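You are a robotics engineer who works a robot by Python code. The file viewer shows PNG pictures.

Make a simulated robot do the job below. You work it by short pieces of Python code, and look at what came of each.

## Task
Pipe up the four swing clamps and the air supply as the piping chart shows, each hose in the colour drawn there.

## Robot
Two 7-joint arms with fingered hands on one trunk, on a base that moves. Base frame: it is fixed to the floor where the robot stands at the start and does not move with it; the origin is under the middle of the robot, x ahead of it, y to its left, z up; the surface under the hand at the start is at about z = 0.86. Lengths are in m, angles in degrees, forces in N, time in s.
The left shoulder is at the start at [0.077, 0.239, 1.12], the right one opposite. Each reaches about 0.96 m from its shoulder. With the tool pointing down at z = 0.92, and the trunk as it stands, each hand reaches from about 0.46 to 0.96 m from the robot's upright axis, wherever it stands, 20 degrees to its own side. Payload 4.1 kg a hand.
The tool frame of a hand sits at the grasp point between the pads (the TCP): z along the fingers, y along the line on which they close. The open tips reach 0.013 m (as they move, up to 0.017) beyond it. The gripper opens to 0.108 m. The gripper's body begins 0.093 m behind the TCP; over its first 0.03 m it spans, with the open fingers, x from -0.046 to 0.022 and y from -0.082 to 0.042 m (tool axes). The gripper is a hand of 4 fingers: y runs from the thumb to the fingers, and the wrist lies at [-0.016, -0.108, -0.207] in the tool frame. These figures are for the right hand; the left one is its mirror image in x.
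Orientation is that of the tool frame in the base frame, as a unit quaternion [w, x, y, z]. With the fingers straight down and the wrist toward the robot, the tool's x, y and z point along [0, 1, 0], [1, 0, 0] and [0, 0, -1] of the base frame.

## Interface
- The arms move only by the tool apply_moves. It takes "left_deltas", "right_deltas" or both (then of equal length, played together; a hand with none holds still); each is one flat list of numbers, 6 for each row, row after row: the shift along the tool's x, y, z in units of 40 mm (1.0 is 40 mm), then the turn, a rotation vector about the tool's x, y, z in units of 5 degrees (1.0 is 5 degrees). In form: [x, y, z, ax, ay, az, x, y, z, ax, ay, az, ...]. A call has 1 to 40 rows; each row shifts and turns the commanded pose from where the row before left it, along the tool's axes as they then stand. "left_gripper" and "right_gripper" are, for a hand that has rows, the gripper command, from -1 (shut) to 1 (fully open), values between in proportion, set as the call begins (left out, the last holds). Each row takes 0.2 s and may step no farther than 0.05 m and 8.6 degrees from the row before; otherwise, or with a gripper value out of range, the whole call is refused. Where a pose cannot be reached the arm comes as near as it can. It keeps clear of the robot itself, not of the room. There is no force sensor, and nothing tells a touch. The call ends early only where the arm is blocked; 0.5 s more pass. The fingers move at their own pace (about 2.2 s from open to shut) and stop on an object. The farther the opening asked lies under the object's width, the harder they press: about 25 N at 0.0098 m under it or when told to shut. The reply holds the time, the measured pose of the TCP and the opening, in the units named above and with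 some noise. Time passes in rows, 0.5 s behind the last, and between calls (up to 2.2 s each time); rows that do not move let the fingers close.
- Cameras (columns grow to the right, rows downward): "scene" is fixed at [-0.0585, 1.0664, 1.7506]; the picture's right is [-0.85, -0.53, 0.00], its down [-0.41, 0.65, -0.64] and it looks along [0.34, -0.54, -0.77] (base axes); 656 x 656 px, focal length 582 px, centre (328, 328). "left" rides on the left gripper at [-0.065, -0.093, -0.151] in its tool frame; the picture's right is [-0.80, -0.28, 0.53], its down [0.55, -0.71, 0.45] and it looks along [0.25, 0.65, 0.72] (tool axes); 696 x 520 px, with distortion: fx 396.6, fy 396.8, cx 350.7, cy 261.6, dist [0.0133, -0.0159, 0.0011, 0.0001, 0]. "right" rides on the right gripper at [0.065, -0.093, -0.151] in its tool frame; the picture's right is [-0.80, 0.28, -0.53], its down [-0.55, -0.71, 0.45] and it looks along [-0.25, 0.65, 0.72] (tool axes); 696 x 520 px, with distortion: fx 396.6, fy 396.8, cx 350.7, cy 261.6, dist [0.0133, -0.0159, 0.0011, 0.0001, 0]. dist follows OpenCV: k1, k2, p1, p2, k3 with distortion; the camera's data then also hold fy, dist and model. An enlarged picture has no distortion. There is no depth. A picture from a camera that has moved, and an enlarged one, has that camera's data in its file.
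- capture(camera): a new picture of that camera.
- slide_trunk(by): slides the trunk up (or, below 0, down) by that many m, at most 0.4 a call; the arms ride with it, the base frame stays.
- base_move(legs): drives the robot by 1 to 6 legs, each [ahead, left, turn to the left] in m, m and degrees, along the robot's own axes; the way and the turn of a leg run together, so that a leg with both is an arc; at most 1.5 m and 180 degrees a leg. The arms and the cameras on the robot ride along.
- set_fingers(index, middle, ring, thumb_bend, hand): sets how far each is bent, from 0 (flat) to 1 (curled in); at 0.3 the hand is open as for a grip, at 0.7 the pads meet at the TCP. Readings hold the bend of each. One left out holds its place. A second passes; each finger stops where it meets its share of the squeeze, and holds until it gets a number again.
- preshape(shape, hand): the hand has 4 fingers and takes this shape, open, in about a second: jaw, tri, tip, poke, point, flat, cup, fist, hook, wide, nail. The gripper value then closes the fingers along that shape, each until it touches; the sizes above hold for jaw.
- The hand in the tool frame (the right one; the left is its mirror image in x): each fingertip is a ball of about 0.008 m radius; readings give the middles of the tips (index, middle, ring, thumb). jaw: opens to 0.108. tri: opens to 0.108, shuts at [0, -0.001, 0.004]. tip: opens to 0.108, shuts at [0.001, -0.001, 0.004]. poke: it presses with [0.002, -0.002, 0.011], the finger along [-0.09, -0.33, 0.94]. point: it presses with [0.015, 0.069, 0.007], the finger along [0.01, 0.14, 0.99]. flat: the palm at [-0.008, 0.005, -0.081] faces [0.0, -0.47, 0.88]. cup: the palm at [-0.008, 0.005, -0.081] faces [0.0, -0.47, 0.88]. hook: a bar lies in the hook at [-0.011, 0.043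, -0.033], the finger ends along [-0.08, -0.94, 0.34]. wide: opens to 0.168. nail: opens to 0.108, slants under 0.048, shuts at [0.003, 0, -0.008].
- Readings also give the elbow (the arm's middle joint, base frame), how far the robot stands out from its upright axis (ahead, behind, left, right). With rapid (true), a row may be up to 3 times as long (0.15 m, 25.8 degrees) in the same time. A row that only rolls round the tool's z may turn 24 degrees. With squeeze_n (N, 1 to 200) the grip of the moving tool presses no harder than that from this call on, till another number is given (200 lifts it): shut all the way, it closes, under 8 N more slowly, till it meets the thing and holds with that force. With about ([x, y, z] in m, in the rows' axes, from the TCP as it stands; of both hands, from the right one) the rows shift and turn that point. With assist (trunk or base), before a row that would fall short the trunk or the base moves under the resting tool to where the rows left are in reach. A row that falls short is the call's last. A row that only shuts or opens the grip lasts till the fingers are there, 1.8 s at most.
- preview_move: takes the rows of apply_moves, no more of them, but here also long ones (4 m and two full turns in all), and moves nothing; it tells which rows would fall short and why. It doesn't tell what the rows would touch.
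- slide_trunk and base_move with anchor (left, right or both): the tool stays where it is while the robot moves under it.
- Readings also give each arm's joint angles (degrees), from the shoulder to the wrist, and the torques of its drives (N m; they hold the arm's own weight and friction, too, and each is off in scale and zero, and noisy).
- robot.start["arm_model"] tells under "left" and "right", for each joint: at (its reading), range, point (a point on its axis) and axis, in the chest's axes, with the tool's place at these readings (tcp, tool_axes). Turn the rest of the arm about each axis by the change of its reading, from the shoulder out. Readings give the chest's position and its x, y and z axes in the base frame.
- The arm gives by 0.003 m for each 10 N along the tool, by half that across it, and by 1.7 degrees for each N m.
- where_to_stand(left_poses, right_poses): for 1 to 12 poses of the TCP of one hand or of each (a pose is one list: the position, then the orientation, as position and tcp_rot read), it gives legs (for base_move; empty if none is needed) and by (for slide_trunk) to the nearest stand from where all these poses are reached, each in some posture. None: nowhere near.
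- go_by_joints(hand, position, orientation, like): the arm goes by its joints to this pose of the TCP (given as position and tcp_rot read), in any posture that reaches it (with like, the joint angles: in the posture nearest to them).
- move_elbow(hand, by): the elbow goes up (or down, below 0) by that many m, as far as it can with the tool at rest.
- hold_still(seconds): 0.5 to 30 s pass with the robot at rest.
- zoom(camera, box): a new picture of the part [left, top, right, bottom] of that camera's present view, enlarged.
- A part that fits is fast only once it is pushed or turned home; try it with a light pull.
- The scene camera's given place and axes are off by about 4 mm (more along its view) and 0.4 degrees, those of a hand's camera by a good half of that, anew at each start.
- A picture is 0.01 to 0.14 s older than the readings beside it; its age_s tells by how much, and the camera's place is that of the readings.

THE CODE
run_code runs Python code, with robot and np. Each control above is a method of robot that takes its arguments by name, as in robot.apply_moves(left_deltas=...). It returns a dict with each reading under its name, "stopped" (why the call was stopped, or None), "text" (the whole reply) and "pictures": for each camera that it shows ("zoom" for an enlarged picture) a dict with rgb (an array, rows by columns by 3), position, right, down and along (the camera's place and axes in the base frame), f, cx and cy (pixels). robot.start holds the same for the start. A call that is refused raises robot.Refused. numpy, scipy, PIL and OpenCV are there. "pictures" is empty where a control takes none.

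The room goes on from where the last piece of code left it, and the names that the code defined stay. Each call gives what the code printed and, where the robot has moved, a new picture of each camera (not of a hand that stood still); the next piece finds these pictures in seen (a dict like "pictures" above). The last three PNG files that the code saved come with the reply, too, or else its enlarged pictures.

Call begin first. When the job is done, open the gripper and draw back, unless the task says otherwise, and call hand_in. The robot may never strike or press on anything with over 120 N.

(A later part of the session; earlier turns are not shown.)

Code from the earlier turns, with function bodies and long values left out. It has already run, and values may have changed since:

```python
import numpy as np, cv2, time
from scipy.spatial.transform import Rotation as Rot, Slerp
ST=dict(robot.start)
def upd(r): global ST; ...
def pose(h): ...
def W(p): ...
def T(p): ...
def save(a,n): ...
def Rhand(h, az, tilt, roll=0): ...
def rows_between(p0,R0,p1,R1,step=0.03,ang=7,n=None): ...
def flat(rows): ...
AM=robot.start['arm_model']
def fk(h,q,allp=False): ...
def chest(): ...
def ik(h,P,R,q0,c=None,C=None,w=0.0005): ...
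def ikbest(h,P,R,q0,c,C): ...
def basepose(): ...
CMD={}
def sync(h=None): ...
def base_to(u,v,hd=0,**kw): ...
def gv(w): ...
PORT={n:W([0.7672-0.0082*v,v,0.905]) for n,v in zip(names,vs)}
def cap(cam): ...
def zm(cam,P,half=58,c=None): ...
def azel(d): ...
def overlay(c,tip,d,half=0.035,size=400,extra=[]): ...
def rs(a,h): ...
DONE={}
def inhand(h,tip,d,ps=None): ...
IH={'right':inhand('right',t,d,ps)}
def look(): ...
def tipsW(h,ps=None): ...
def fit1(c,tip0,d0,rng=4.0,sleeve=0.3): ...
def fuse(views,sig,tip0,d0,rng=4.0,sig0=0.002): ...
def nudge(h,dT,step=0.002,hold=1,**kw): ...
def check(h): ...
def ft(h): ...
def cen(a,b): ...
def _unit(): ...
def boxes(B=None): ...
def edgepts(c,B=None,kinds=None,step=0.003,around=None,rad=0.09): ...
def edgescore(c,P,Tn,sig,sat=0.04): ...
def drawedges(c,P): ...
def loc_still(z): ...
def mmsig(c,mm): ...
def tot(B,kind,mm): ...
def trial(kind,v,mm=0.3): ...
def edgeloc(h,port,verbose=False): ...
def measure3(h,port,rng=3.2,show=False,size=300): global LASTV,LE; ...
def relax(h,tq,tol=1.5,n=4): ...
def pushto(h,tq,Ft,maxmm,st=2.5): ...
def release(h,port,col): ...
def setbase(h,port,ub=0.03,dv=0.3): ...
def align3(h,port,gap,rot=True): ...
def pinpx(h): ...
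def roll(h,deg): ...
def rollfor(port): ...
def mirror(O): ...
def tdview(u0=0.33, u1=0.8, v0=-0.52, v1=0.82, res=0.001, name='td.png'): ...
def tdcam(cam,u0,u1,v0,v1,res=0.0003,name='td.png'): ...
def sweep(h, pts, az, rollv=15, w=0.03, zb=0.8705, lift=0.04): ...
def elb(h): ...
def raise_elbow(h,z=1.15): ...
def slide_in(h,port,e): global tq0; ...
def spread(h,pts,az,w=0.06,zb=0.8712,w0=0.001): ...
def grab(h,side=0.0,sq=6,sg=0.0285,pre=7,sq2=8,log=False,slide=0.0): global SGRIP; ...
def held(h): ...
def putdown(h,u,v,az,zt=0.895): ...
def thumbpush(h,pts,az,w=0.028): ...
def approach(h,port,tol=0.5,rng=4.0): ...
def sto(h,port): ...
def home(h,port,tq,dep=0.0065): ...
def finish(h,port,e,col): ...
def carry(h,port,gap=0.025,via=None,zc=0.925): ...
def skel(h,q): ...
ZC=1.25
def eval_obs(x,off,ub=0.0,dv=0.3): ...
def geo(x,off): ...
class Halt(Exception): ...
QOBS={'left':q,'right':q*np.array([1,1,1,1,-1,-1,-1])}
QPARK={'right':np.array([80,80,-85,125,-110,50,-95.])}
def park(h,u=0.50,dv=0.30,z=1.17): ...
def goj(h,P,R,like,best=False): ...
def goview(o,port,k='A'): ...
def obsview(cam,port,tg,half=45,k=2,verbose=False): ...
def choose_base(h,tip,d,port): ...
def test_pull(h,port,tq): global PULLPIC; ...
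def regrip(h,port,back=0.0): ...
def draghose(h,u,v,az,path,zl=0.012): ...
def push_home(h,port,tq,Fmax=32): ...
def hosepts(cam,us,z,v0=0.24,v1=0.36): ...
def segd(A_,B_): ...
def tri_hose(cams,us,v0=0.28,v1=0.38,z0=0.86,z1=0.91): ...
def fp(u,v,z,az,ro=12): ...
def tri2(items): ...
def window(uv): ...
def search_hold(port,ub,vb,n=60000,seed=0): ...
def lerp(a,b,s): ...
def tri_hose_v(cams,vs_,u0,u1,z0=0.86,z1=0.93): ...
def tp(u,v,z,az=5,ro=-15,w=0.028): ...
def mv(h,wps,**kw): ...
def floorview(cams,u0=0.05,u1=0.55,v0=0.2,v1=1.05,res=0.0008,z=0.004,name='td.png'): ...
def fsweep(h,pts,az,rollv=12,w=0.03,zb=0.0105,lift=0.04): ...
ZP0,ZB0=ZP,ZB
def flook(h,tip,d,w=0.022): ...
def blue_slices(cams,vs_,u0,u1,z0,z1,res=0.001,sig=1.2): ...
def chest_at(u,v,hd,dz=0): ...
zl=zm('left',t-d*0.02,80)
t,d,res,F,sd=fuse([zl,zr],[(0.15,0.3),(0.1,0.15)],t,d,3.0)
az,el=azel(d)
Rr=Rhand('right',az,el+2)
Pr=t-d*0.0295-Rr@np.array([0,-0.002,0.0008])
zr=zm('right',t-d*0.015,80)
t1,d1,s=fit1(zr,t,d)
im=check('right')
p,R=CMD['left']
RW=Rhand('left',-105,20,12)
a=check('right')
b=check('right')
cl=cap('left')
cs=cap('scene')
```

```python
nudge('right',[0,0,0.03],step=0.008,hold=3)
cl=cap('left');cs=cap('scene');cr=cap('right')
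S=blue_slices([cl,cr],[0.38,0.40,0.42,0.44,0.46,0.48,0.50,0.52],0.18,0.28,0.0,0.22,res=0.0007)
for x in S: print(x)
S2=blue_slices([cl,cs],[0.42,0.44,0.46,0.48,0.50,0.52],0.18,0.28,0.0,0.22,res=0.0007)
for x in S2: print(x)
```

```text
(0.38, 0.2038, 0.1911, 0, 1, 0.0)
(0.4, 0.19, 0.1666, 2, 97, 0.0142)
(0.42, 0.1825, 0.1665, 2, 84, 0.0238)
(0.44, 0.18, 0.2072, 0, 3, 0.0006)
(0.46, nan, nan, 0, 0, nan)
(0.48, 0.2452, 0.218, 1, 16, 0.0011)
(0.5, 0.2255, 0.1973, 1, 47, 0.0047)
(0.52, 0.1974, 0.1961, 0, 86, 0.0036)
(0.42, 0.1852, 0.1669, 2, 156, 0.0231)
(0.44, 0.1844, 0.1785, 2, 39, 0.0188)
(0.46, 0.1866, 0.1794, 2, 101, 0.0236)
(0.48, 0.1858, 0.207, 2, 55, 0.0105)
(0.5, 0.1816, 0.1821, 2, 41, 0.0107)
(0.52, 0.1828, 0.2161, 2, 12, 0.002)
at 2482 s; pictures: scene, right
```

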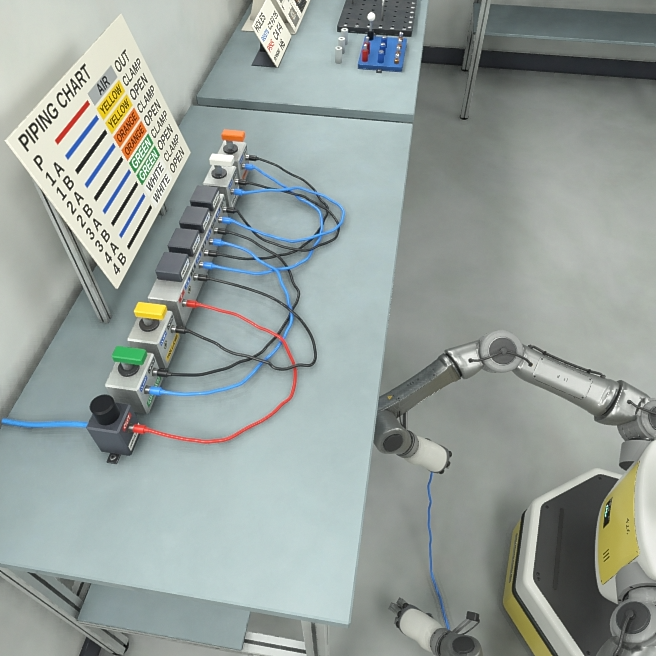

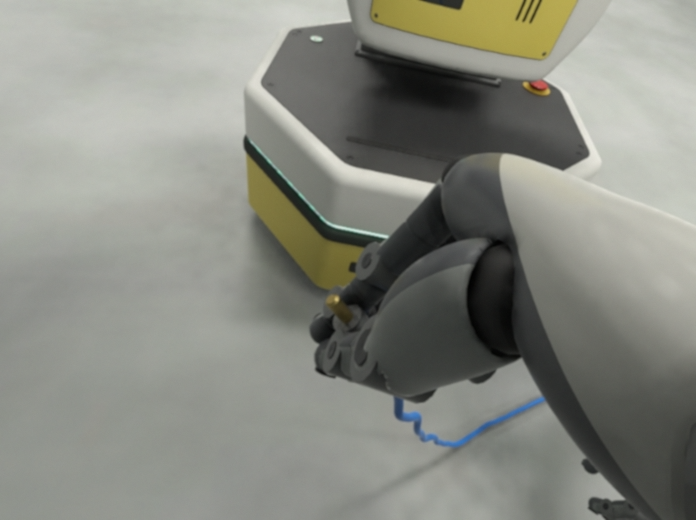

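```python
cl=cap('left');cs=cap('scene');cr=cap('right')
for x in blue_slices([cs,cr],[0.34,0.36,0.38,0.40,0.42,0.44,0.46,0.48,0.50,0.52,0.54,0.56],0.03,0.25,0.0,0.28,res=0.001): print(x)
print()
for x in blue_slices([cl,cr],[0.38,0.40,0.42,0.44,0.46,0.48,0.50,0.52],0.03,0.25,0.0,0.28,res=0.001): print(x)
save(cl['rgb'],'a.png')
```

```text
(0.34, 0.1942, 0.2378, 46, 114, 0.0044)
(0.36, 0.1901, 0.1964, 53, 179, 0.0096)
(0.38, 0.1793, 0.1539, 52, 294, 0.0192)
(0.4, 0.1869, 0.2021, 54, 421, 0.0606)
(0.42, 0.1772, 0.1576, 52, 880, 0.0554)
(0.44, 0.1642, 0.0833, 52, 618, 0.0287)
(0.46, 0.1522, 0.0373, 58, 496, 0.0216)
(0.48, 0.1437, 0.035, 51, 332, 0.0155)
(0.5, 0.1341, 0.0367, 48, 335, 0.0181)
(0.52, 0.126, 0.0346, 50, 470, 0.0212)
(0.54, 0.1185, 0.0288, 51, 397, 0.0192)
(0.56, 0.11, 0.0236, 58, 317, 0.0151)

(0.38, 0.1205, 0.2501, 0, 14, 0.0125)
(0.4, 0.1767, 0.1147, 15, 3, 0.0012)
(0.42, 0.1673, 0.0889, 68, 87, 0.0064)
(0.44, 0.1613, 0.0639, 68, 108, 0.0074)
(0.46, 0.1538, 0.0502, 69, 362, 0.0207)
(0.48, 0.1442, 0.0443, 69, 575, 0.0279)
(0.5, 0.1341, 0.0388, 68, 452, 0.0246)
(0.52, 0.1247, 0.031, 67, 178, 0.0136)
at 2482 s; pictures: a.png
```

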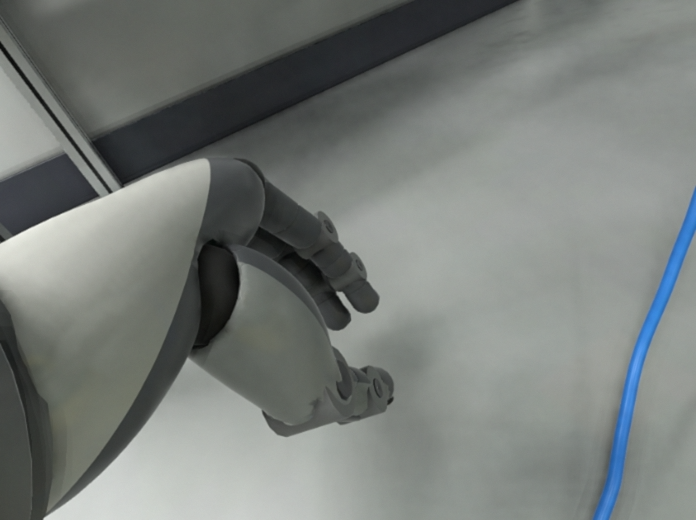

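```python
base_to(-0.42,0.43,-10)
upd(robot.hold_still(seconds=1.5));sync()
print(T(pose('right')[0]),T(pose('left')[0]))
cl=cap('left');cs=cap('scene');cr=cap('right')
for x in blue_slices([cs,cl],[0.40,0.42,0.44,0.46,0.48,0.50,0.52],0.0,0.25,0.0,0.2,res=0.001): print(x)
```

```text
base (array([-0.4211,  0.428 ]), np.float64(-10.200000000000003))
[0.1005 0.2548 0.3755] [0.1176 0.5685 0.1099]
(0.4, 0.0885, 0.0752, 54, 185, 0.0101)
(0.42, 0.0867, 0.0495, 55, 166, 0.009)
(0.44, 0.0822, 0.035, 53, 165, 0.0086)
(0.46, 0.0752, 0.0272, 53, 168, 0.0087)
(0.48, 0.0677, 0.0226, 56, 159, 0.0082)
(0.5, 0.0618, 0.0156, 53, 149, 0.0078)
(0.52, 0.058, 0.0102, 52, 123, 0.0063)
at 2485 s; pictures: scene, right, left
```

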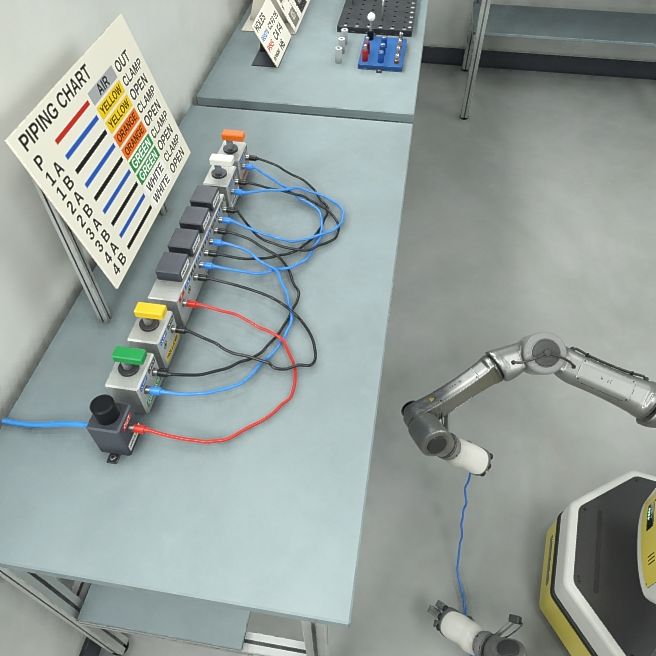

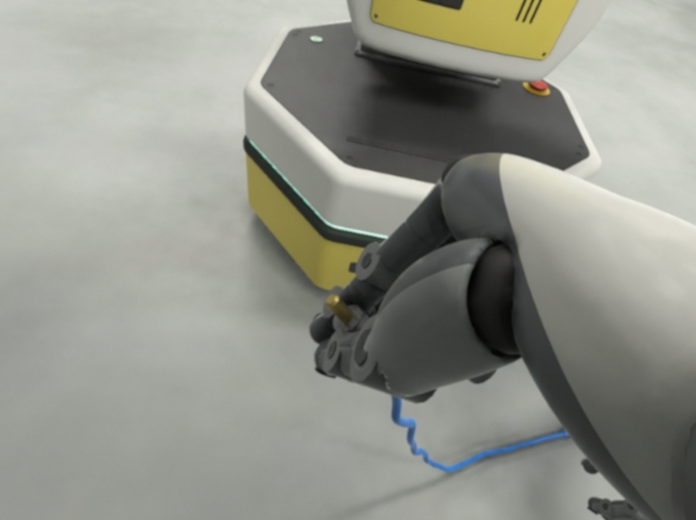

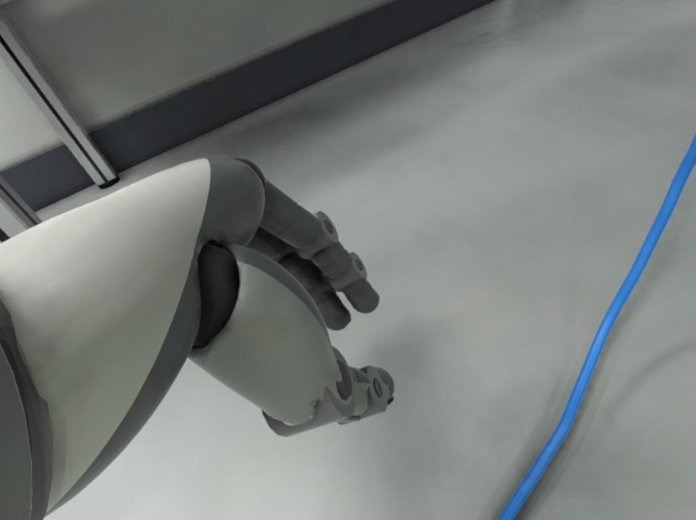

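```python
G=W([0.079,0.45,0.031]);Rg=Rhand('left',-74,20,3)
c,C=chest();q0=np.array(ST['left_joint angles'])
for P in [G-Rg[:,2]*0.055,G]:
    q,e,m,j=ik('left',P,Rg,q0,c,C,w=0.002);print(np.round(q),e,m,T(c+C@fk('left',q,True)[2][3]))
mv('left',[(G-Rg[:,2]*0.055,Rg)],step=0.015,ang=4,hold=3)
cl2=cap('left');cr=cap('right')
for x in blue_slices([cl,cl2],[0.42,0.43,0.44,0.45,0.46,0.47,0.48],0.04,0.12,0.0,0.09,res=0.0005): print(x)
print()
for x in blue_slices([cr,cl2],[0.42,0.43,0.44,0.45,0.46,0.47,0.48],0.04,0.12,0.0,0.09,res=0.0005): print(x)
```

```text
[ 39.  48. -92. 126.  -7. -85. 135.] 0.00041261959105191924 17.619521513682045 [-0.045   0.8487  0.3258]
[ 36.  43. -92. 116. -10. -81. 135.] 0.00036026480120599766 27.69065526087668 [-0.0557  0.8272  0.2953]
left at [0.0703 0.4681 0.0821] err mm [-0.9  0.8 -0.5] deg [ 0.1 -0.  -0.1] w 0.0274 q [ 41.  48. -94. 127.  -7. -86. 136.]
(0.42, 0.0858, 0.0548, 69, 521, 0.0078)
(0.43, 0.0846, 0.0441, 69, 464, 0.0072)
(0.44, 0.0823, 0.0365, 69, 416, 0.0065)
(0.45, 0.0789, 0.0316, 69, 375, 0.006)
(0.46, 0.0773, 0.025, 64, 174, 0.0051)
(0.47, 0.0719, 0.0467, 8, 61, 0.0023)
(0.48, 0.064, 0.066, 9, 271, 0.0049)

(0.42, 0.0861, 0.0544, 68, 204, 0.003)
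(0.43, 0.0852, 0.0433, 68, 209, 0.0033)
(0.44, 0.083, 0.0352, 68, 214, 0.0037)
(0.45, 0.0798, 0.0298, 61, 192, 0.0038)
(0.46, 0.0762, 0.0281, 59, 130, 0.0036)
(0.47, 0.0748, 0.0421, 9, 162, 0.0041)
(0.48, 0.0694, 0.0598, 10, 201, 0.0034)
at 2488 s; pictures: scene, left
```

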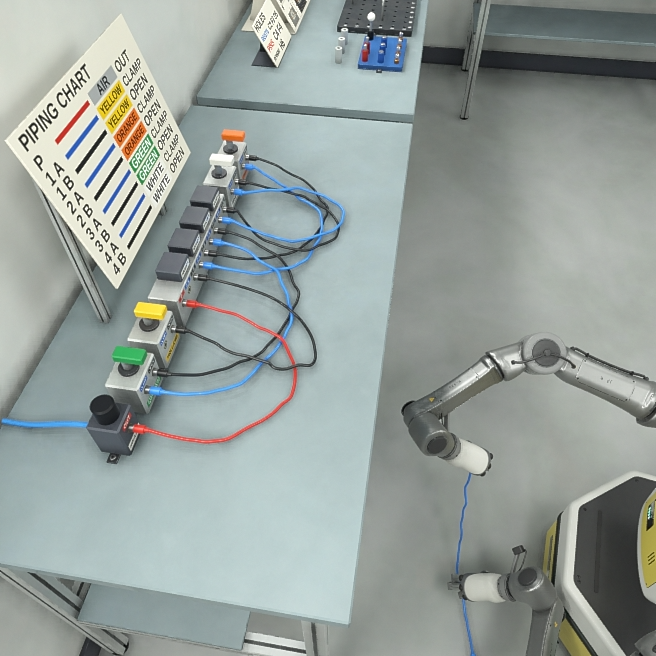

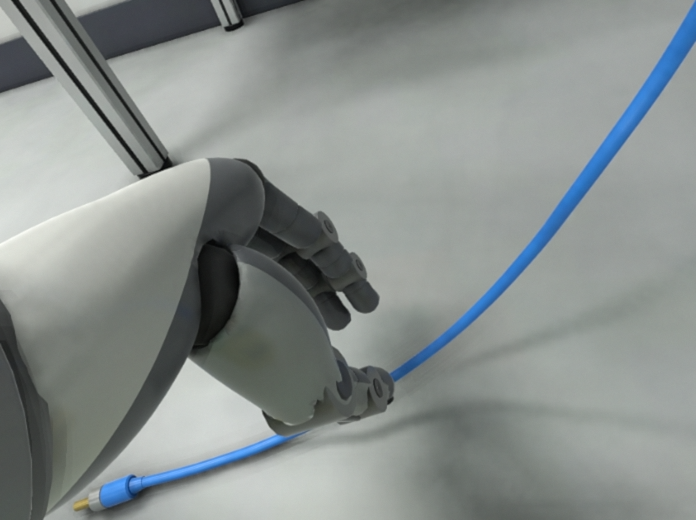

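```python
G=W([0.0797,0.45,0.0303]);Rg=Rhand('left',-73,22,2);PL=G+Rg[:,2]*0.002
mv('left',[(PL-Rg[:,2]*0.03,Rg),(PL,Rg)],step=0.01,ang=4,hold=2)
zl=zm('left',G,90);zr=zm('right',G,60)
pl,Rl=pose('left')
for x in blue_slices([zl,zr],[0.435,0.44,0.445,0.45,0.455],0.06,0.10,0.01,0.06,res=0.0003,sig=4): print(x,np.round(Rl.T@(W([x[1],x[0],x[2]])-pl)*1000,1))
upd(robot.apply_moves(left_deltas=[0]*6*5,left_gripper=-1,squeeze_n=12))
print(ST['left_grip_width'],ft('left'))
zl2=zm('left',G,90);zr2=zm('right',G,60)
save(np.hstack([rs(z_['rgb'],280) for z_ in(zl,zr,zl2,zr2)]),'a.png')
```

```text
left at [0.0792 0.4491 0.0279] err mm [-0.8 -0.2 -0.5] deg [ 0.2 -0.  -0. ] w 0.0274 q [ 38.  44. -95. 117. -10. -80. 140.]
(0.435, 0.0847, 0.0393, 69, 519, 0.0031) [-18.2   1.6  -4.9]
(0.44, 0.0833, 0.036, 69, 502, 0.0032) [-12.2   1.6  -3.8]
(0.445, 0.0817, 0.0332, 69, 464, 0.0032) [-6.3  1.4 -3.2]
(0.45, 0.0799, 0.0312, 63, 503, 0.0032) [-0.6  1.1 -3.3]
(0.455, 0.0782, 0.029, 63, 477, 0.0033) [ 5.1  0.8 -3.2]
0.0 [ -9.5   1.5   4.5   7.5   3.1   4.5   0.3 -10.9   3.4]
at 2493 s; pictures: scene, left, a.png
```

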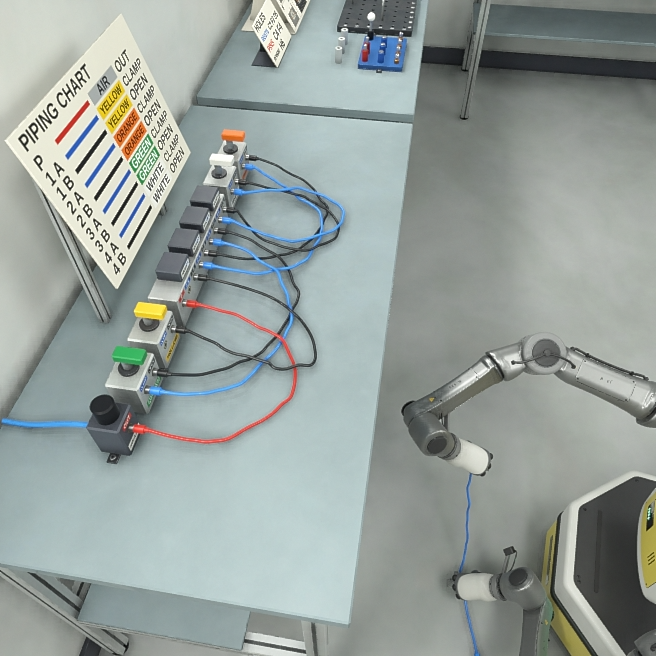

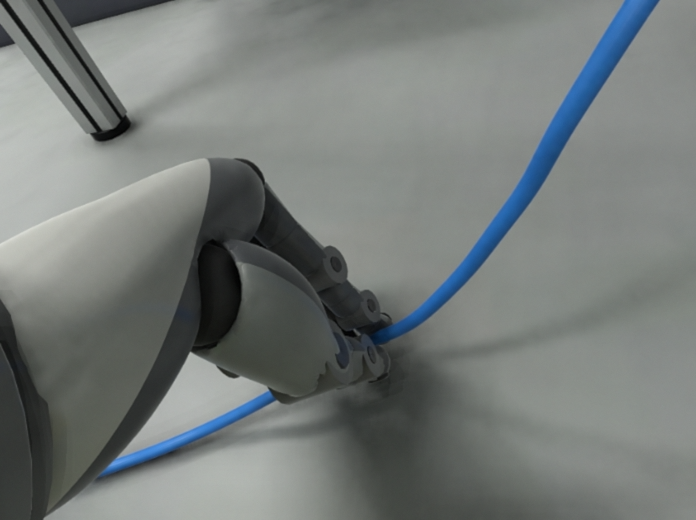

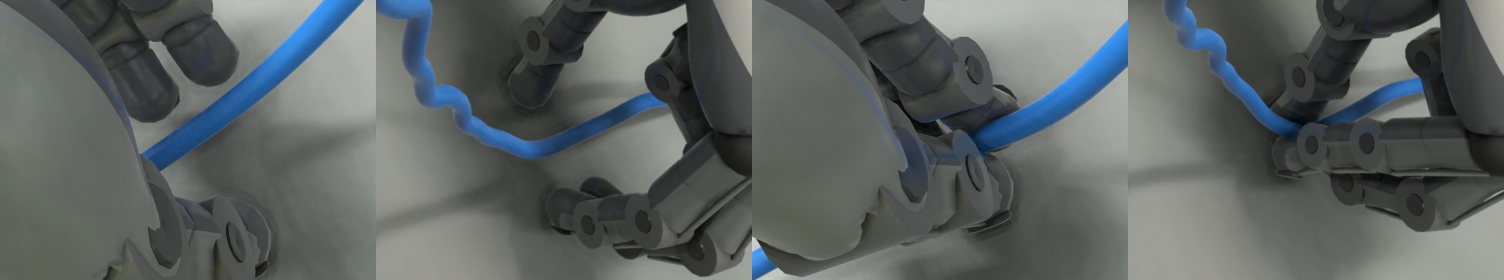

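```python
mv('left',[(W([0.09,0.50,0.12]),Rhand('left',-85,15,5)),(W([0.12,0.56,0.30]),Rhand('left',-105,0,10))],step=0.012,ang=3,hold=2)
print(ft('left'),ft('right'))
tdview(u0=0.36,u1=0.82,v0=0.05,v1=0.80,res=0.0007)
```

```text
left at [0.1174 0.5526 0.2774] err mm [ -2.6  -7.4 -22.6] deg [-1.8  1.   2.1] w 0.0 q [ 109.   69. -147.  144.    1.  -59.  135.]
fell short/blocked left 0.024 [109.2, 68.7, -147.0, 144.1, 0.8, -59.4, 134.7] [-0.0052  0.8562  0.6972]
Traceback (most recent call last):
  File "code256", line 1, in <module>
    mv('left',[(W([0.09,0.50,0.12]),Rhand('left',-85,15,5)),(W([0.12,0.56,0.30]),Rhand('left',-105,0,10))],step=0.012,ang=3,hold=2)
    ~~^^^^^^^^^^^^^^^^^^^^^^^^^^^^^^^^^^^^^^^^^^^^^^^^^^^^^^^^^^^^^^^^^^^^^^^^^^^^^^^^^^^^^^^^^^^^^^^^^^^^^^^^^^^^^^^^^^^^^^^^^^^^^
  File "code219", line 5, in mv
    print('fell short/blocked',h,round(e,3),ST[h+'_joint angles'],elb(h));sync(h);raise Halt()
                                                                                  ^^^^^^^^^^^^
Halt
at 2499 s; pictures: scene, left
```

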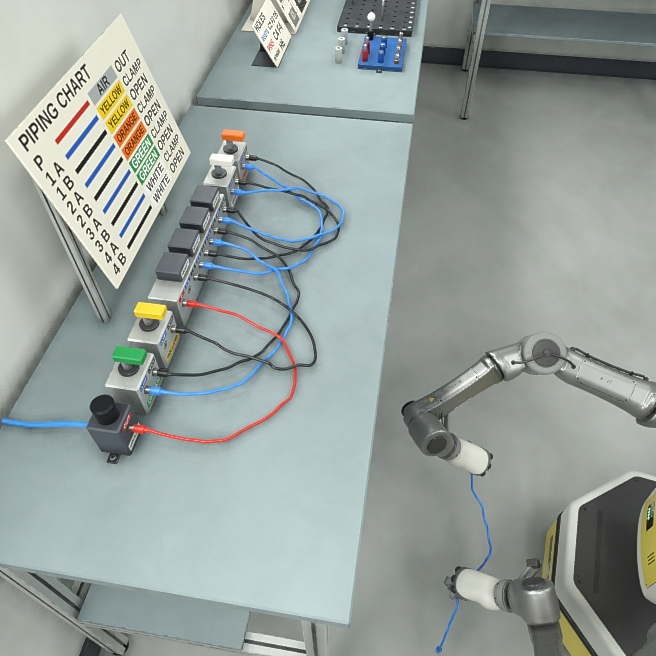

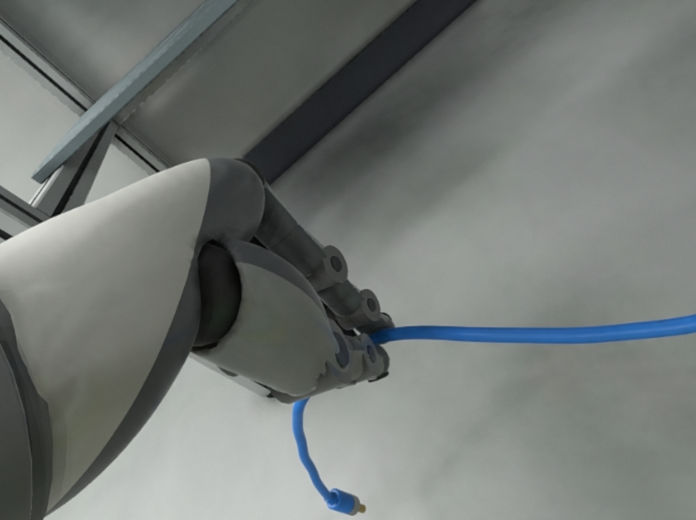

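```python
print(ST['stands out'],basepose())
r=upd(robot.slide_trunk(by=0.36));print(r.get('stopped'),ST['chest position']);sync()
r=upd(robot.slide_trunk(by=float(ZC-ST['chest position'][2])));print(r.get('stopped'),ST['chest position']);sync()
ZP,ZB=ZP0,ZB0
print(T(pose('left')[0]),T(pose('right')[0]),ft('left'),ft('right'),elb('left'),elb('right'))
print(np.round(ST['left_joint angles']),np.round(ST['right_joint angles']))
tdview(u0=0.36,u1=0.82,v0=0.05,v1=0.80,res=0.0007)
```

```text
[0.765, 0.289, 0.571, 0.345] (array([-0.421 ,  0.4281]), np.float64(-10.200000000000003))
None [-0.5517, 0.2338, 0.8855]
None [-0.5498, 0.2342, 1.2481]
[0.1197 0.5529 1.0011] [0.1009 0.2553 1.0994] [ -9.5   1.5   4.5   7.5   3.1   4.5  -0.8 -11.4   2.8] [ 8.7  4.2  5.2 -9.8  1.2  1.9  0.9 -7.1  3.9] [-0.0071  0.8555  1.4154] [-0.0116  0.0902  1.3582]
[ 109.   69. -147.  145.    0.  -60.  135.] [ 102.   30. -106.   65.  -41.  108.   64.]
at 2512 s; pictures: scene, right, left, td.png
```

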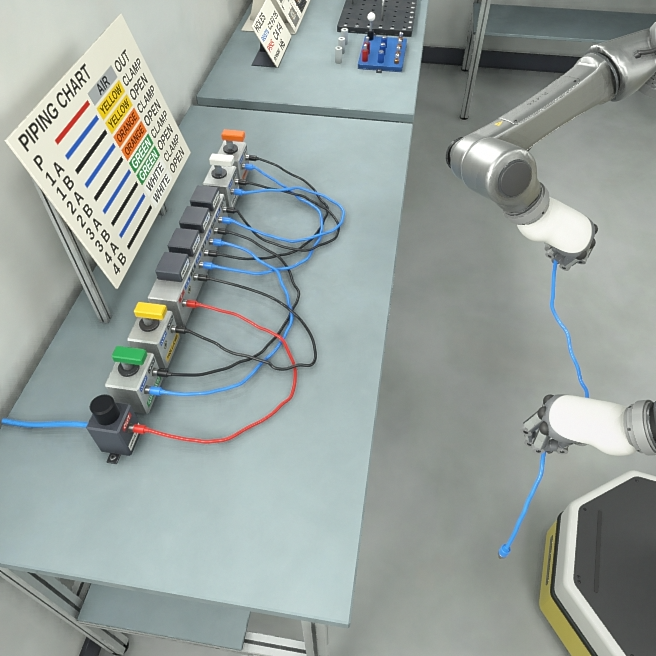

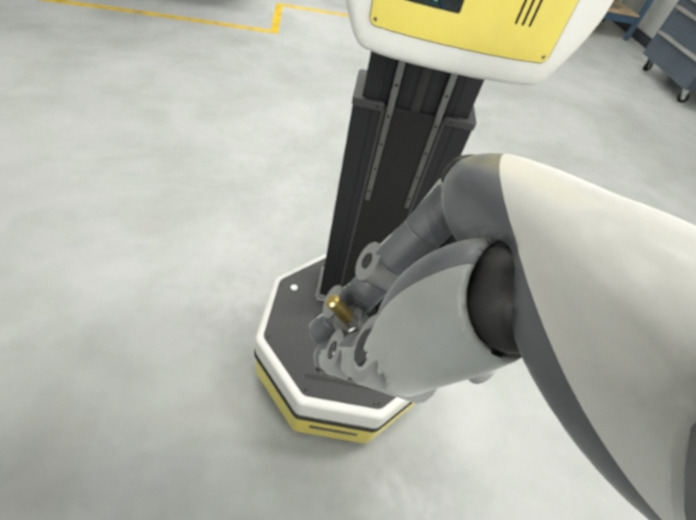

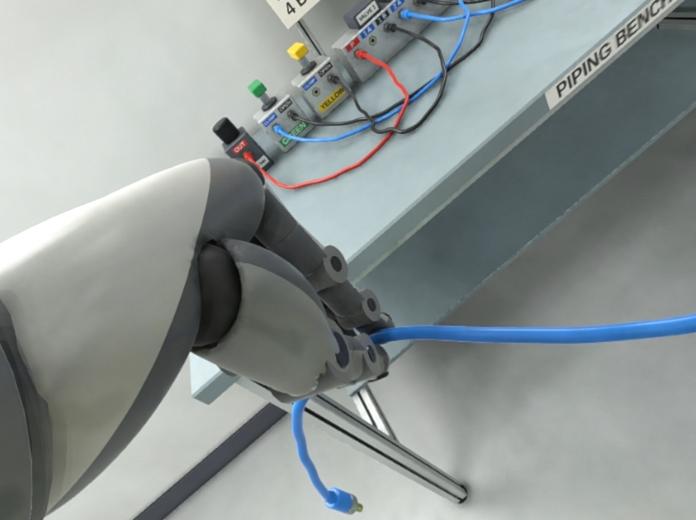

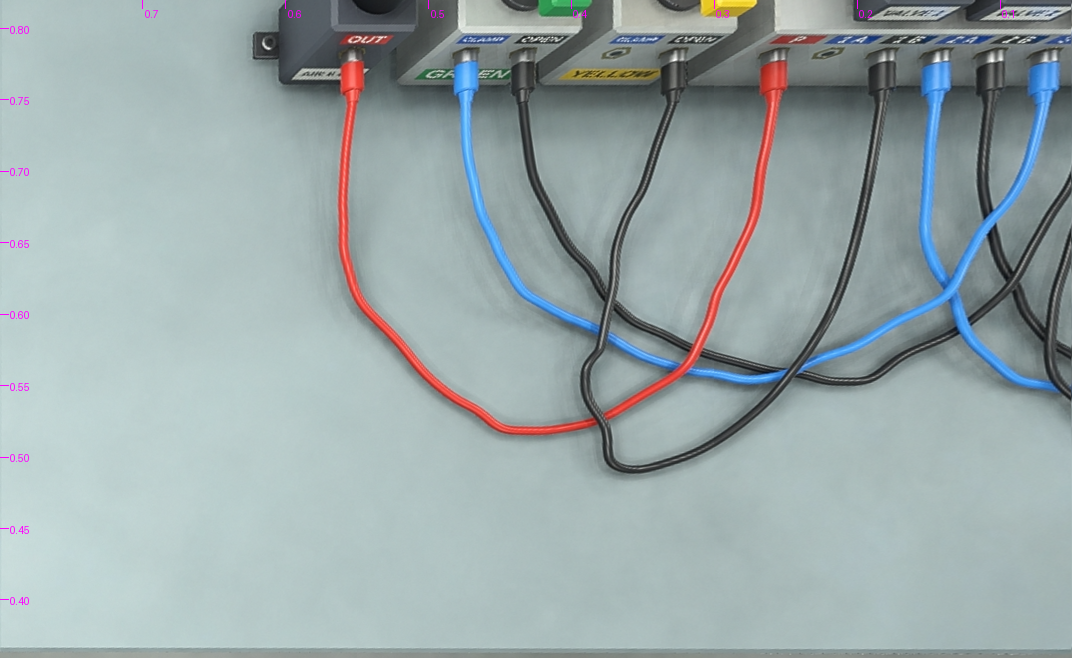

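```python
print(DONE);print({k:T(v).round(4) for k,v in PORT.items() if k in('1A','1B','P','YC','YO','GO')})
print(AM['left']['range']);print(QOBS,QPARK)
```

```text
{'2B': 'black', '2A': 'blue', 'GO': 'black', 'GC': 'blue', '3A': 'blue', '3B': 'black', 'OC': 'blue', 'OO': 'black', 'WO': 'black', '4B': 'black', '4A': 'blue', 'WC': 'blue', 'P': 'red', 'AIR': 'red', '1B': 'black', 'YO': 'black'}
{'GO': array([0.7613, 0.4632, 0.9098]), 'YC': array([0.7613, 0.4013, 0.9098]), 'YO': array([0.7614, 0.3634, 0.9098]), 'P': array([0.7614, 0.2964, 0.9098]), '1A': array([0.7614, 0.2604, 0.9097]), '1B': array([0.7613, 0.2244, 0.9098])}
[[-66.0, 170.0], [-23.0, 147.0], [-147.0, 147.0], [2.0, 144.0], [-164.0, 164.0], [-115.0, 115.0], [-172.0, 172.0]]
{'left': array([ 54.4144,  54.9725, -67.1487, 111.2909, 127.2276, -26.2665,  63.6096]), 'right': array([  52.,   50.,  -76.,  100.,  -30.,   30., -152.])} {'right': array([  80.,   80.,  -85.,  125., -110.,   50.,  -95.]), 'left': array([ 80.,  80., -85., 125., 110., -50.,  95.])}
at 2512 s; pictures: none, as the robot has not moved
```

```python
base_to(-0.42,0.60,0)
def simpath(h,wps,q=None,c=None,C=None,n=6,show=True):
    if c is None: c,C=chest()
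    q=np.array(ST[h+'_joint angles']) if q is None else q;p,R=CMD[h]
    for p1,R1 in wps:
        rv=Rot.from_matrix(R.T@R1).as_rotvec();worst=99;emax=0
        for s in np.linspace(0,1,n+1)[1:]:
            q,e,m,j=ikbest(h,lerp(p,p1,s),R@Rot.from_rotvec(rv*s).as_matrix(),q,c,C);worst=min(worst,m);emax=max(emax,e)
        p,R=p1,R1
        if show: print(h,T(p).round(3),np.round(q),'min margin',round(worst),'e',round(emax,3),'elbow',T(c+C@fk(h,q,True)[2][3]).round(2))
    return q
print(T(pose('left')[0]),T(pose('right')[0]))
WL=[(W([0.20,0.70,1.03]),Rhand('left',-110,0,15)),(W([0.22,0.62,1.10]),Rhand('left',-145,0,32)),(W([0.215,0.525,1.135]),Rhand('left',-178,-3,47))]
WR=[(W([0.20,0.40,1.06]),Rhand('right',-70,15)),(W([0.26,0.32,1.02]),Rhand('right',-35,8)),(W([0.29,0.26,0.985]),Rhand('right',0,2))]
simpath('left',WL);simpath('right',WR)
```

```text
base (array([-0.4243,  0.6026]), np.float64(0.29999999999999716))
[0.0885 0.8186 1.0026] [0.1225 0.5237 1.1003]
left [0.2  0.7  1.03] [  97.   60. -117.  127.   13.  -49.  111.] min margin 1 e 0.01 elbow [-0.03  1.06  1.36]
left [0.22 0.62 1.1 ] [ 85.  61. -98. 106. -39.  -6. 133.] min margin 19 e 0.002 elbow [-0.03  1.08  1.31]
left [0.215 0.525 1.135] [ 70.  45. -76.  90.  -2.  27.  77.] min margin 41 e 0.0 elbow [0.   1.02 1.2 ]
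right [0.2  0.4  1.06] [ 108.   34. -127.   62.  -49.  102.   15.] min margin 12 e 0.007 elbow [0.04 0.32 1.39]
right [0.26 0.32 1.02] [ 103.   40. -123.   61.  -72.   95.  -22.] min margin 14 e 0.005 elbow [0.03 0.27 1.37]
right [0.29  0.26  0.985] [  97.   48. -114.   66.  -94.   84.  -53.] min margin 22 e 0.002 elbow [0.02 0.21 1.35]
at 2515 s; pictures: scene, right, left
```

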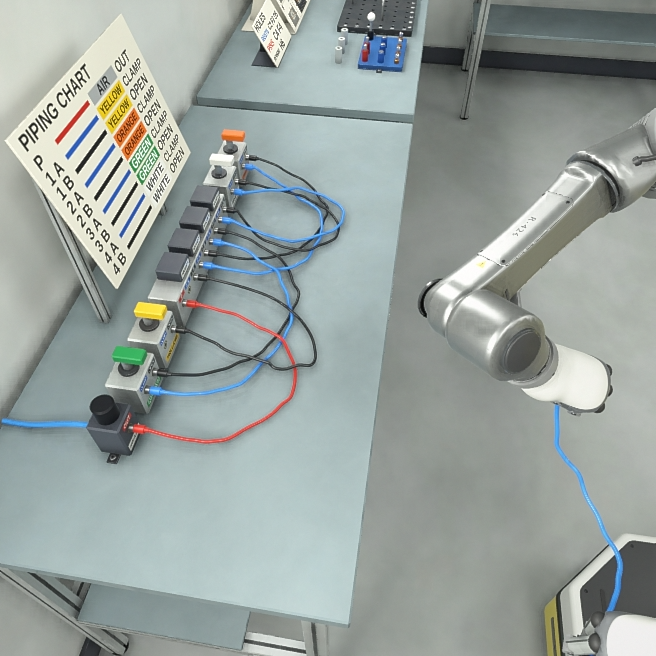

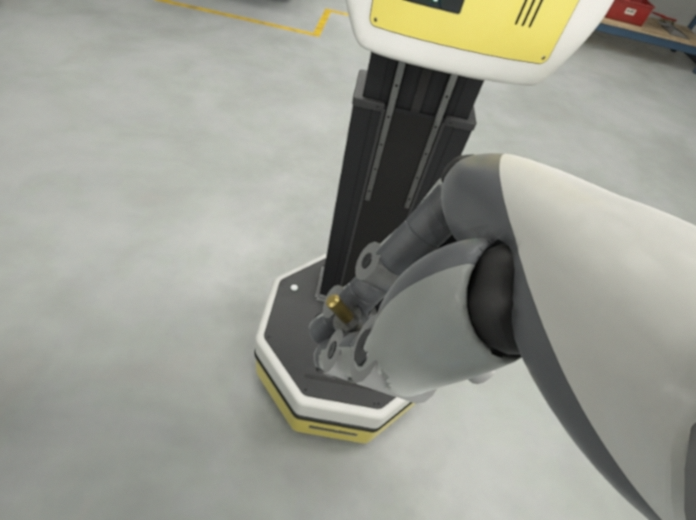

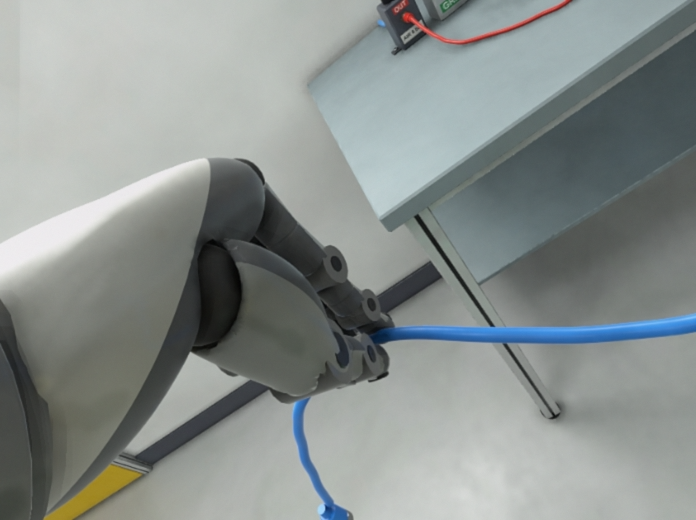

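```python
def mv2(wl,wr,step=0.012,ang=3,hold=0,**kw):
    n=1
    for h,(p1,R1) in(('left',wl),('right',wr)):
        p,R=CMD[h];n=max(n,len(rows_between(p,R,p1,R1,step,ang)))
    rl=rows_between(*CMD['left'],*wl,n=n)+[[0]*6]*hold;rr=rows_between(*CMD['right'],*wr,n=n)+[[0]*6]*hold
    for i in range(0,len(rl),40):
        r=upd(robot.apply_moves(left_deltas=flat(rl[i:i+40]),right_deltas=flat(rr[i:i+40]),**kw))
        if r.get('stopped'): print(r['text'].split('\n')[0]);sync();raise Halt()
    CMD['left']=wl;CMD['right']=wr
    for h in('left','right'):
        e=np.linalg.norm(pose(h)[0]-CMD[h][0]);print(h,T(pose(h)[0]).round(3),'err',round(e,4),np.round(ST[h+'_joint angles']),'elbow',elb(h).round(2))
        if e>0.02: sync();raise Halt()
mv2(WL[0],WR[0]);mv2(WL[1],WR[1],hold=2)
```

```text
left [0.2   0.702 1.03 ] err 0.0021 [ 102.   58. -124.  127.    9.  -48.  118.] elbow [-0.03  1.04  1.39]
right [0.2   0.398 1.059] err 0.0026 [ 103.   37. -116.   62.  -58.  107.   19.] elbow [0.04 0.3  1.37]
left [0.219 0.621 1.098] err 0.0019 [ 82.  62. -96. 110. -20.  -9. 111.] elbow [-0.04  1.08  1.3 ]
right [0.26  0.32  1.021] err 0.0007 [ 101.   41. -118.   62.  -76.   97.  -21.] elbow [0.03 0.26 1.36]
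at 2526 s; pictures: scene, right, left
```

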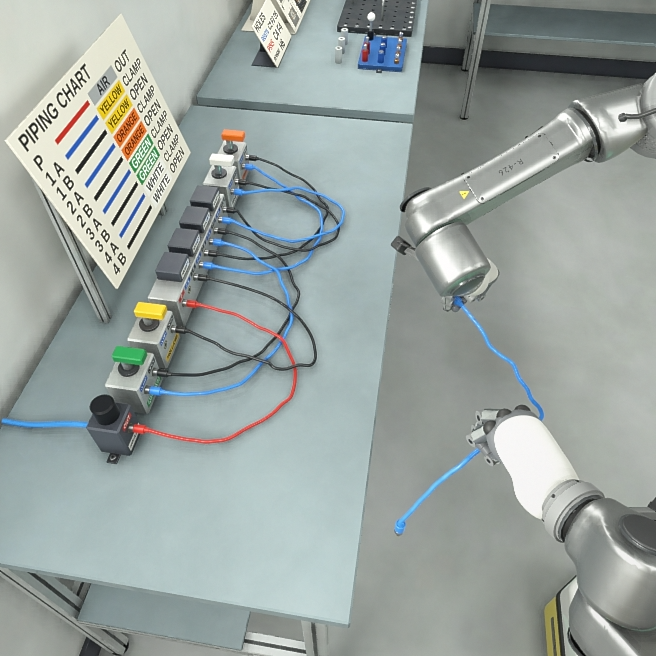

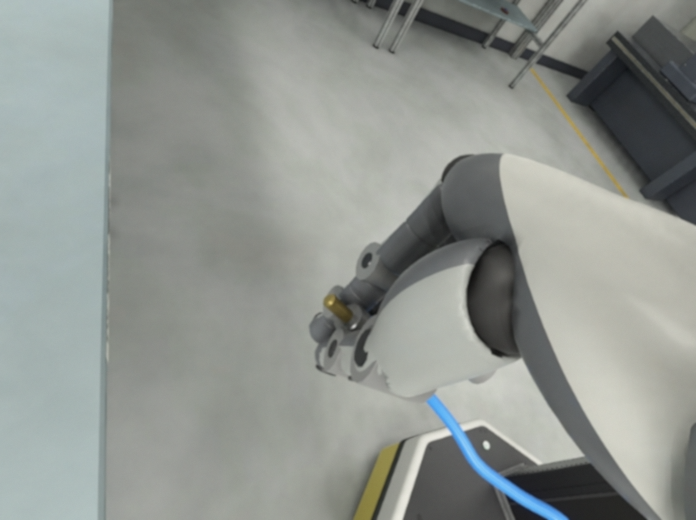

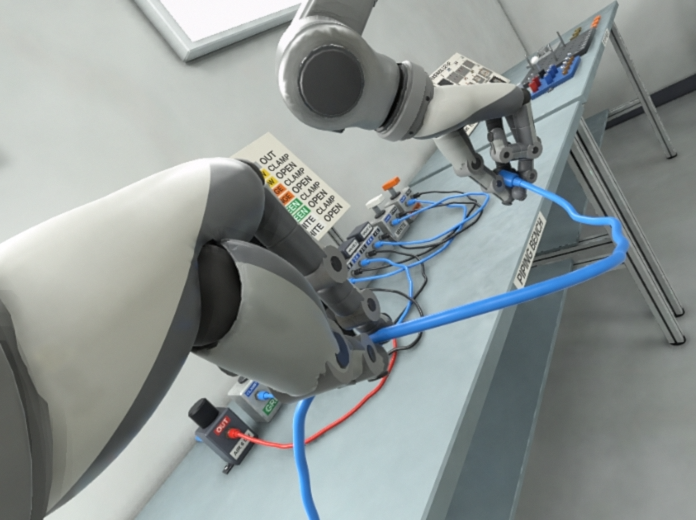

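```python
mv2(WL[2],WR[2],hold=3)
print(ft('left'),ft('right'))
```

```text
left [0.213 0.525 1.134] err 0.0023 [ 65.  42. -66.  87. -20.  30.  91.] elbow [-0.    1.01  1.17]
right [0.288 0.258 0.984] err 0.0029 [ 100.   48. -120.   68.  -90.   80.  -52.] elbow [0.01 0.22 1.36]
[-9.5  1.5  4.5  7.5  3.1  4.5 -0.1 -9.3  4.5] [10.5  3.   5.7 -9.9  1.3  3.4  0.8 -7.   4.3]
at 2531 s; pictures: scene, right, left
```

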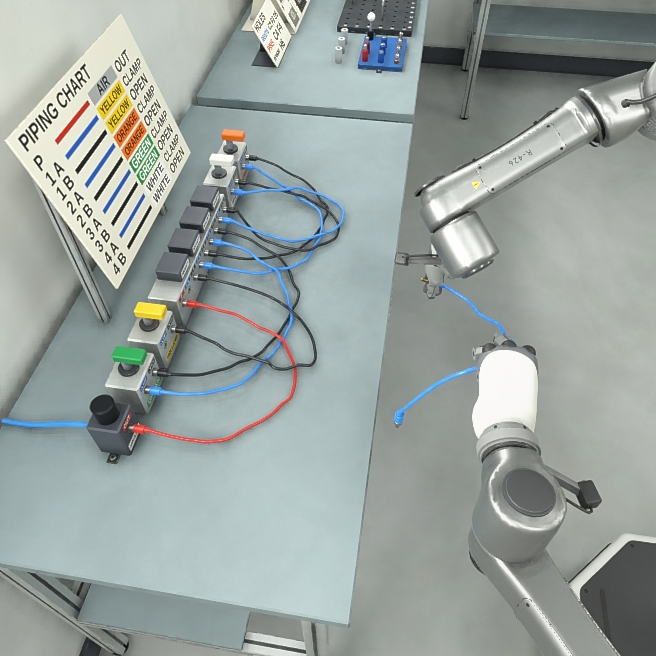

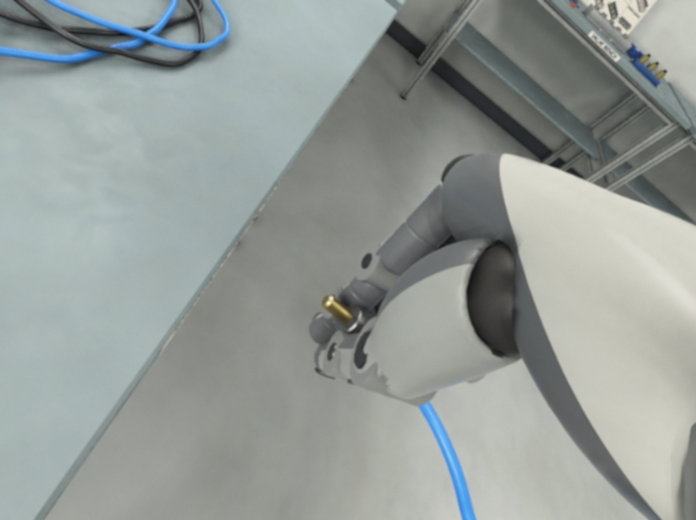

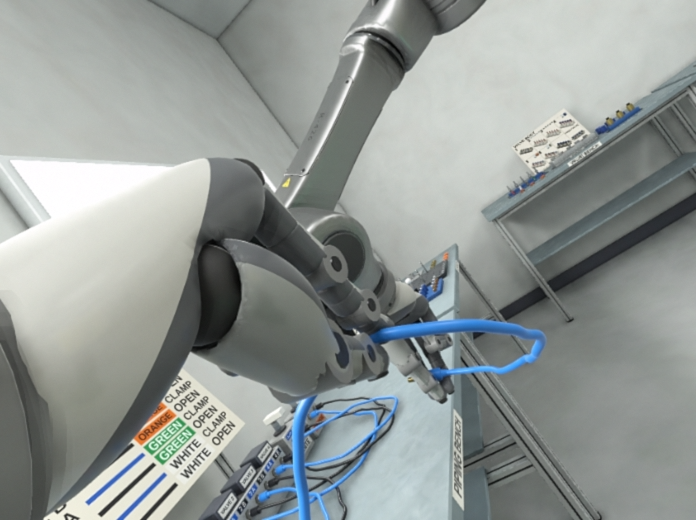

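```python
base_to(-0.42,1.02,0)
base_to(-0.08,1.02,0)
print(T(pose('left')[0]),T(pose('right')[0]),ft('left'),ft('right'))
```

```text
base (array([-0.4192,  1.012 ]), np.float64(1.4999999999999964))
base (array([-0.0784,  1.0181]), np.float64(1.5999999999999979))
[0.5578 0.9549 1.1348] [0.6378 0.6896 0.9841] [-9.5  1.5  4.5  7.5  3.1  4.5 -0.1 -9.3  4.5] [ 8.5  4.1  4.8 -9.9  1.3  3.4  0.8 -7.   4.3]
at 2540 s; pictures: scene, right, left
```

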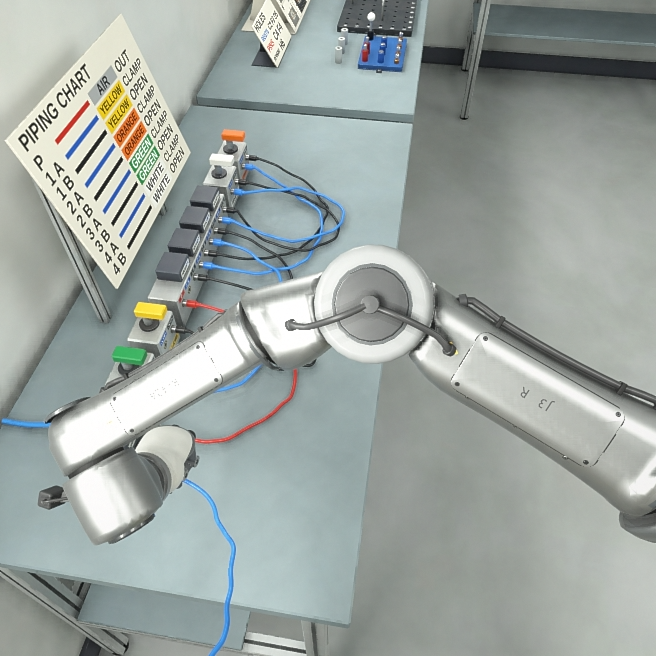

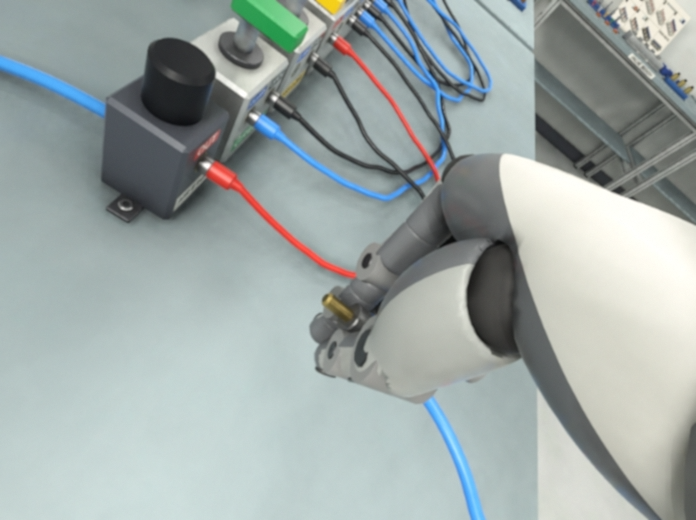

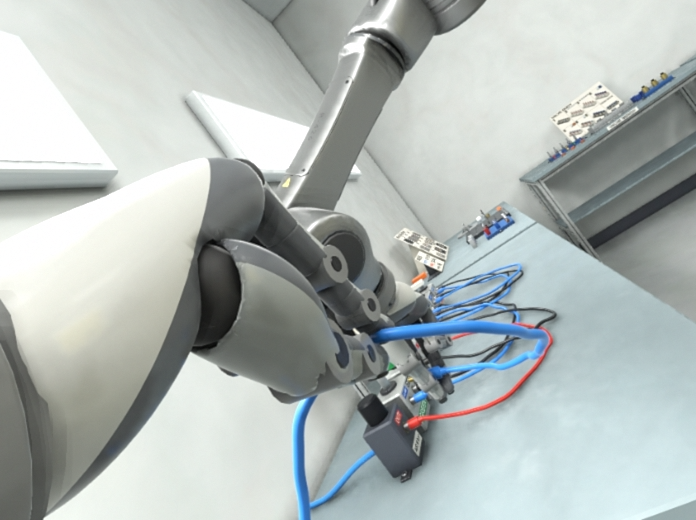

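```python
RHL=Rhand('left',-178,-3,47)
mv2((W([0.56,0.955,1.04]),RHL),(W([0.615,0.685,0.90]),Rhand('right',-20,-10)))
mv2((W([0.56,0.955,1.02]),RHL),(W([0.615,0.685,0.877]),Rhand('right',-20,-12)),step=0.006,hold=1)
print(tipsW('right')[:,2])
upd(robot.apply_moves(right_deltas=[0]*6*4,right_gripper=gv(0.032),squeeze_n=200))
nudge('right',[0,0,0.06],step=0.01,hold=2)
tdcam('right',0.50,0.72,0.58,0.80)
```

```text
left [0.56  0.955 1.039] err 0.0011 [ 56.  37. -66.  81. -20.  34.  81.] elbow [0.32 1.42 1.1 ]
right [0.615 0.684 0.901] err 0.0012 [  87.   38. -118.   43.  -77.   92.  -55.] elbow [0.39 0.68 1.27]
left [0.56  0.954 1.019] err 0.001 [ 55.  36. -66.  79. -20.  35.  79.] elbow [0.32 1.42 1.09]
right [0.617 0.685 0.878] err 0.0026 [  84.   35. -118.   37.  -77.   93.  -58.] elbow [0.39 0.69 1.24]
[0.8702 0.8764 0.8741]
at 2551 s; pictures: scene, right, left, td.png
```

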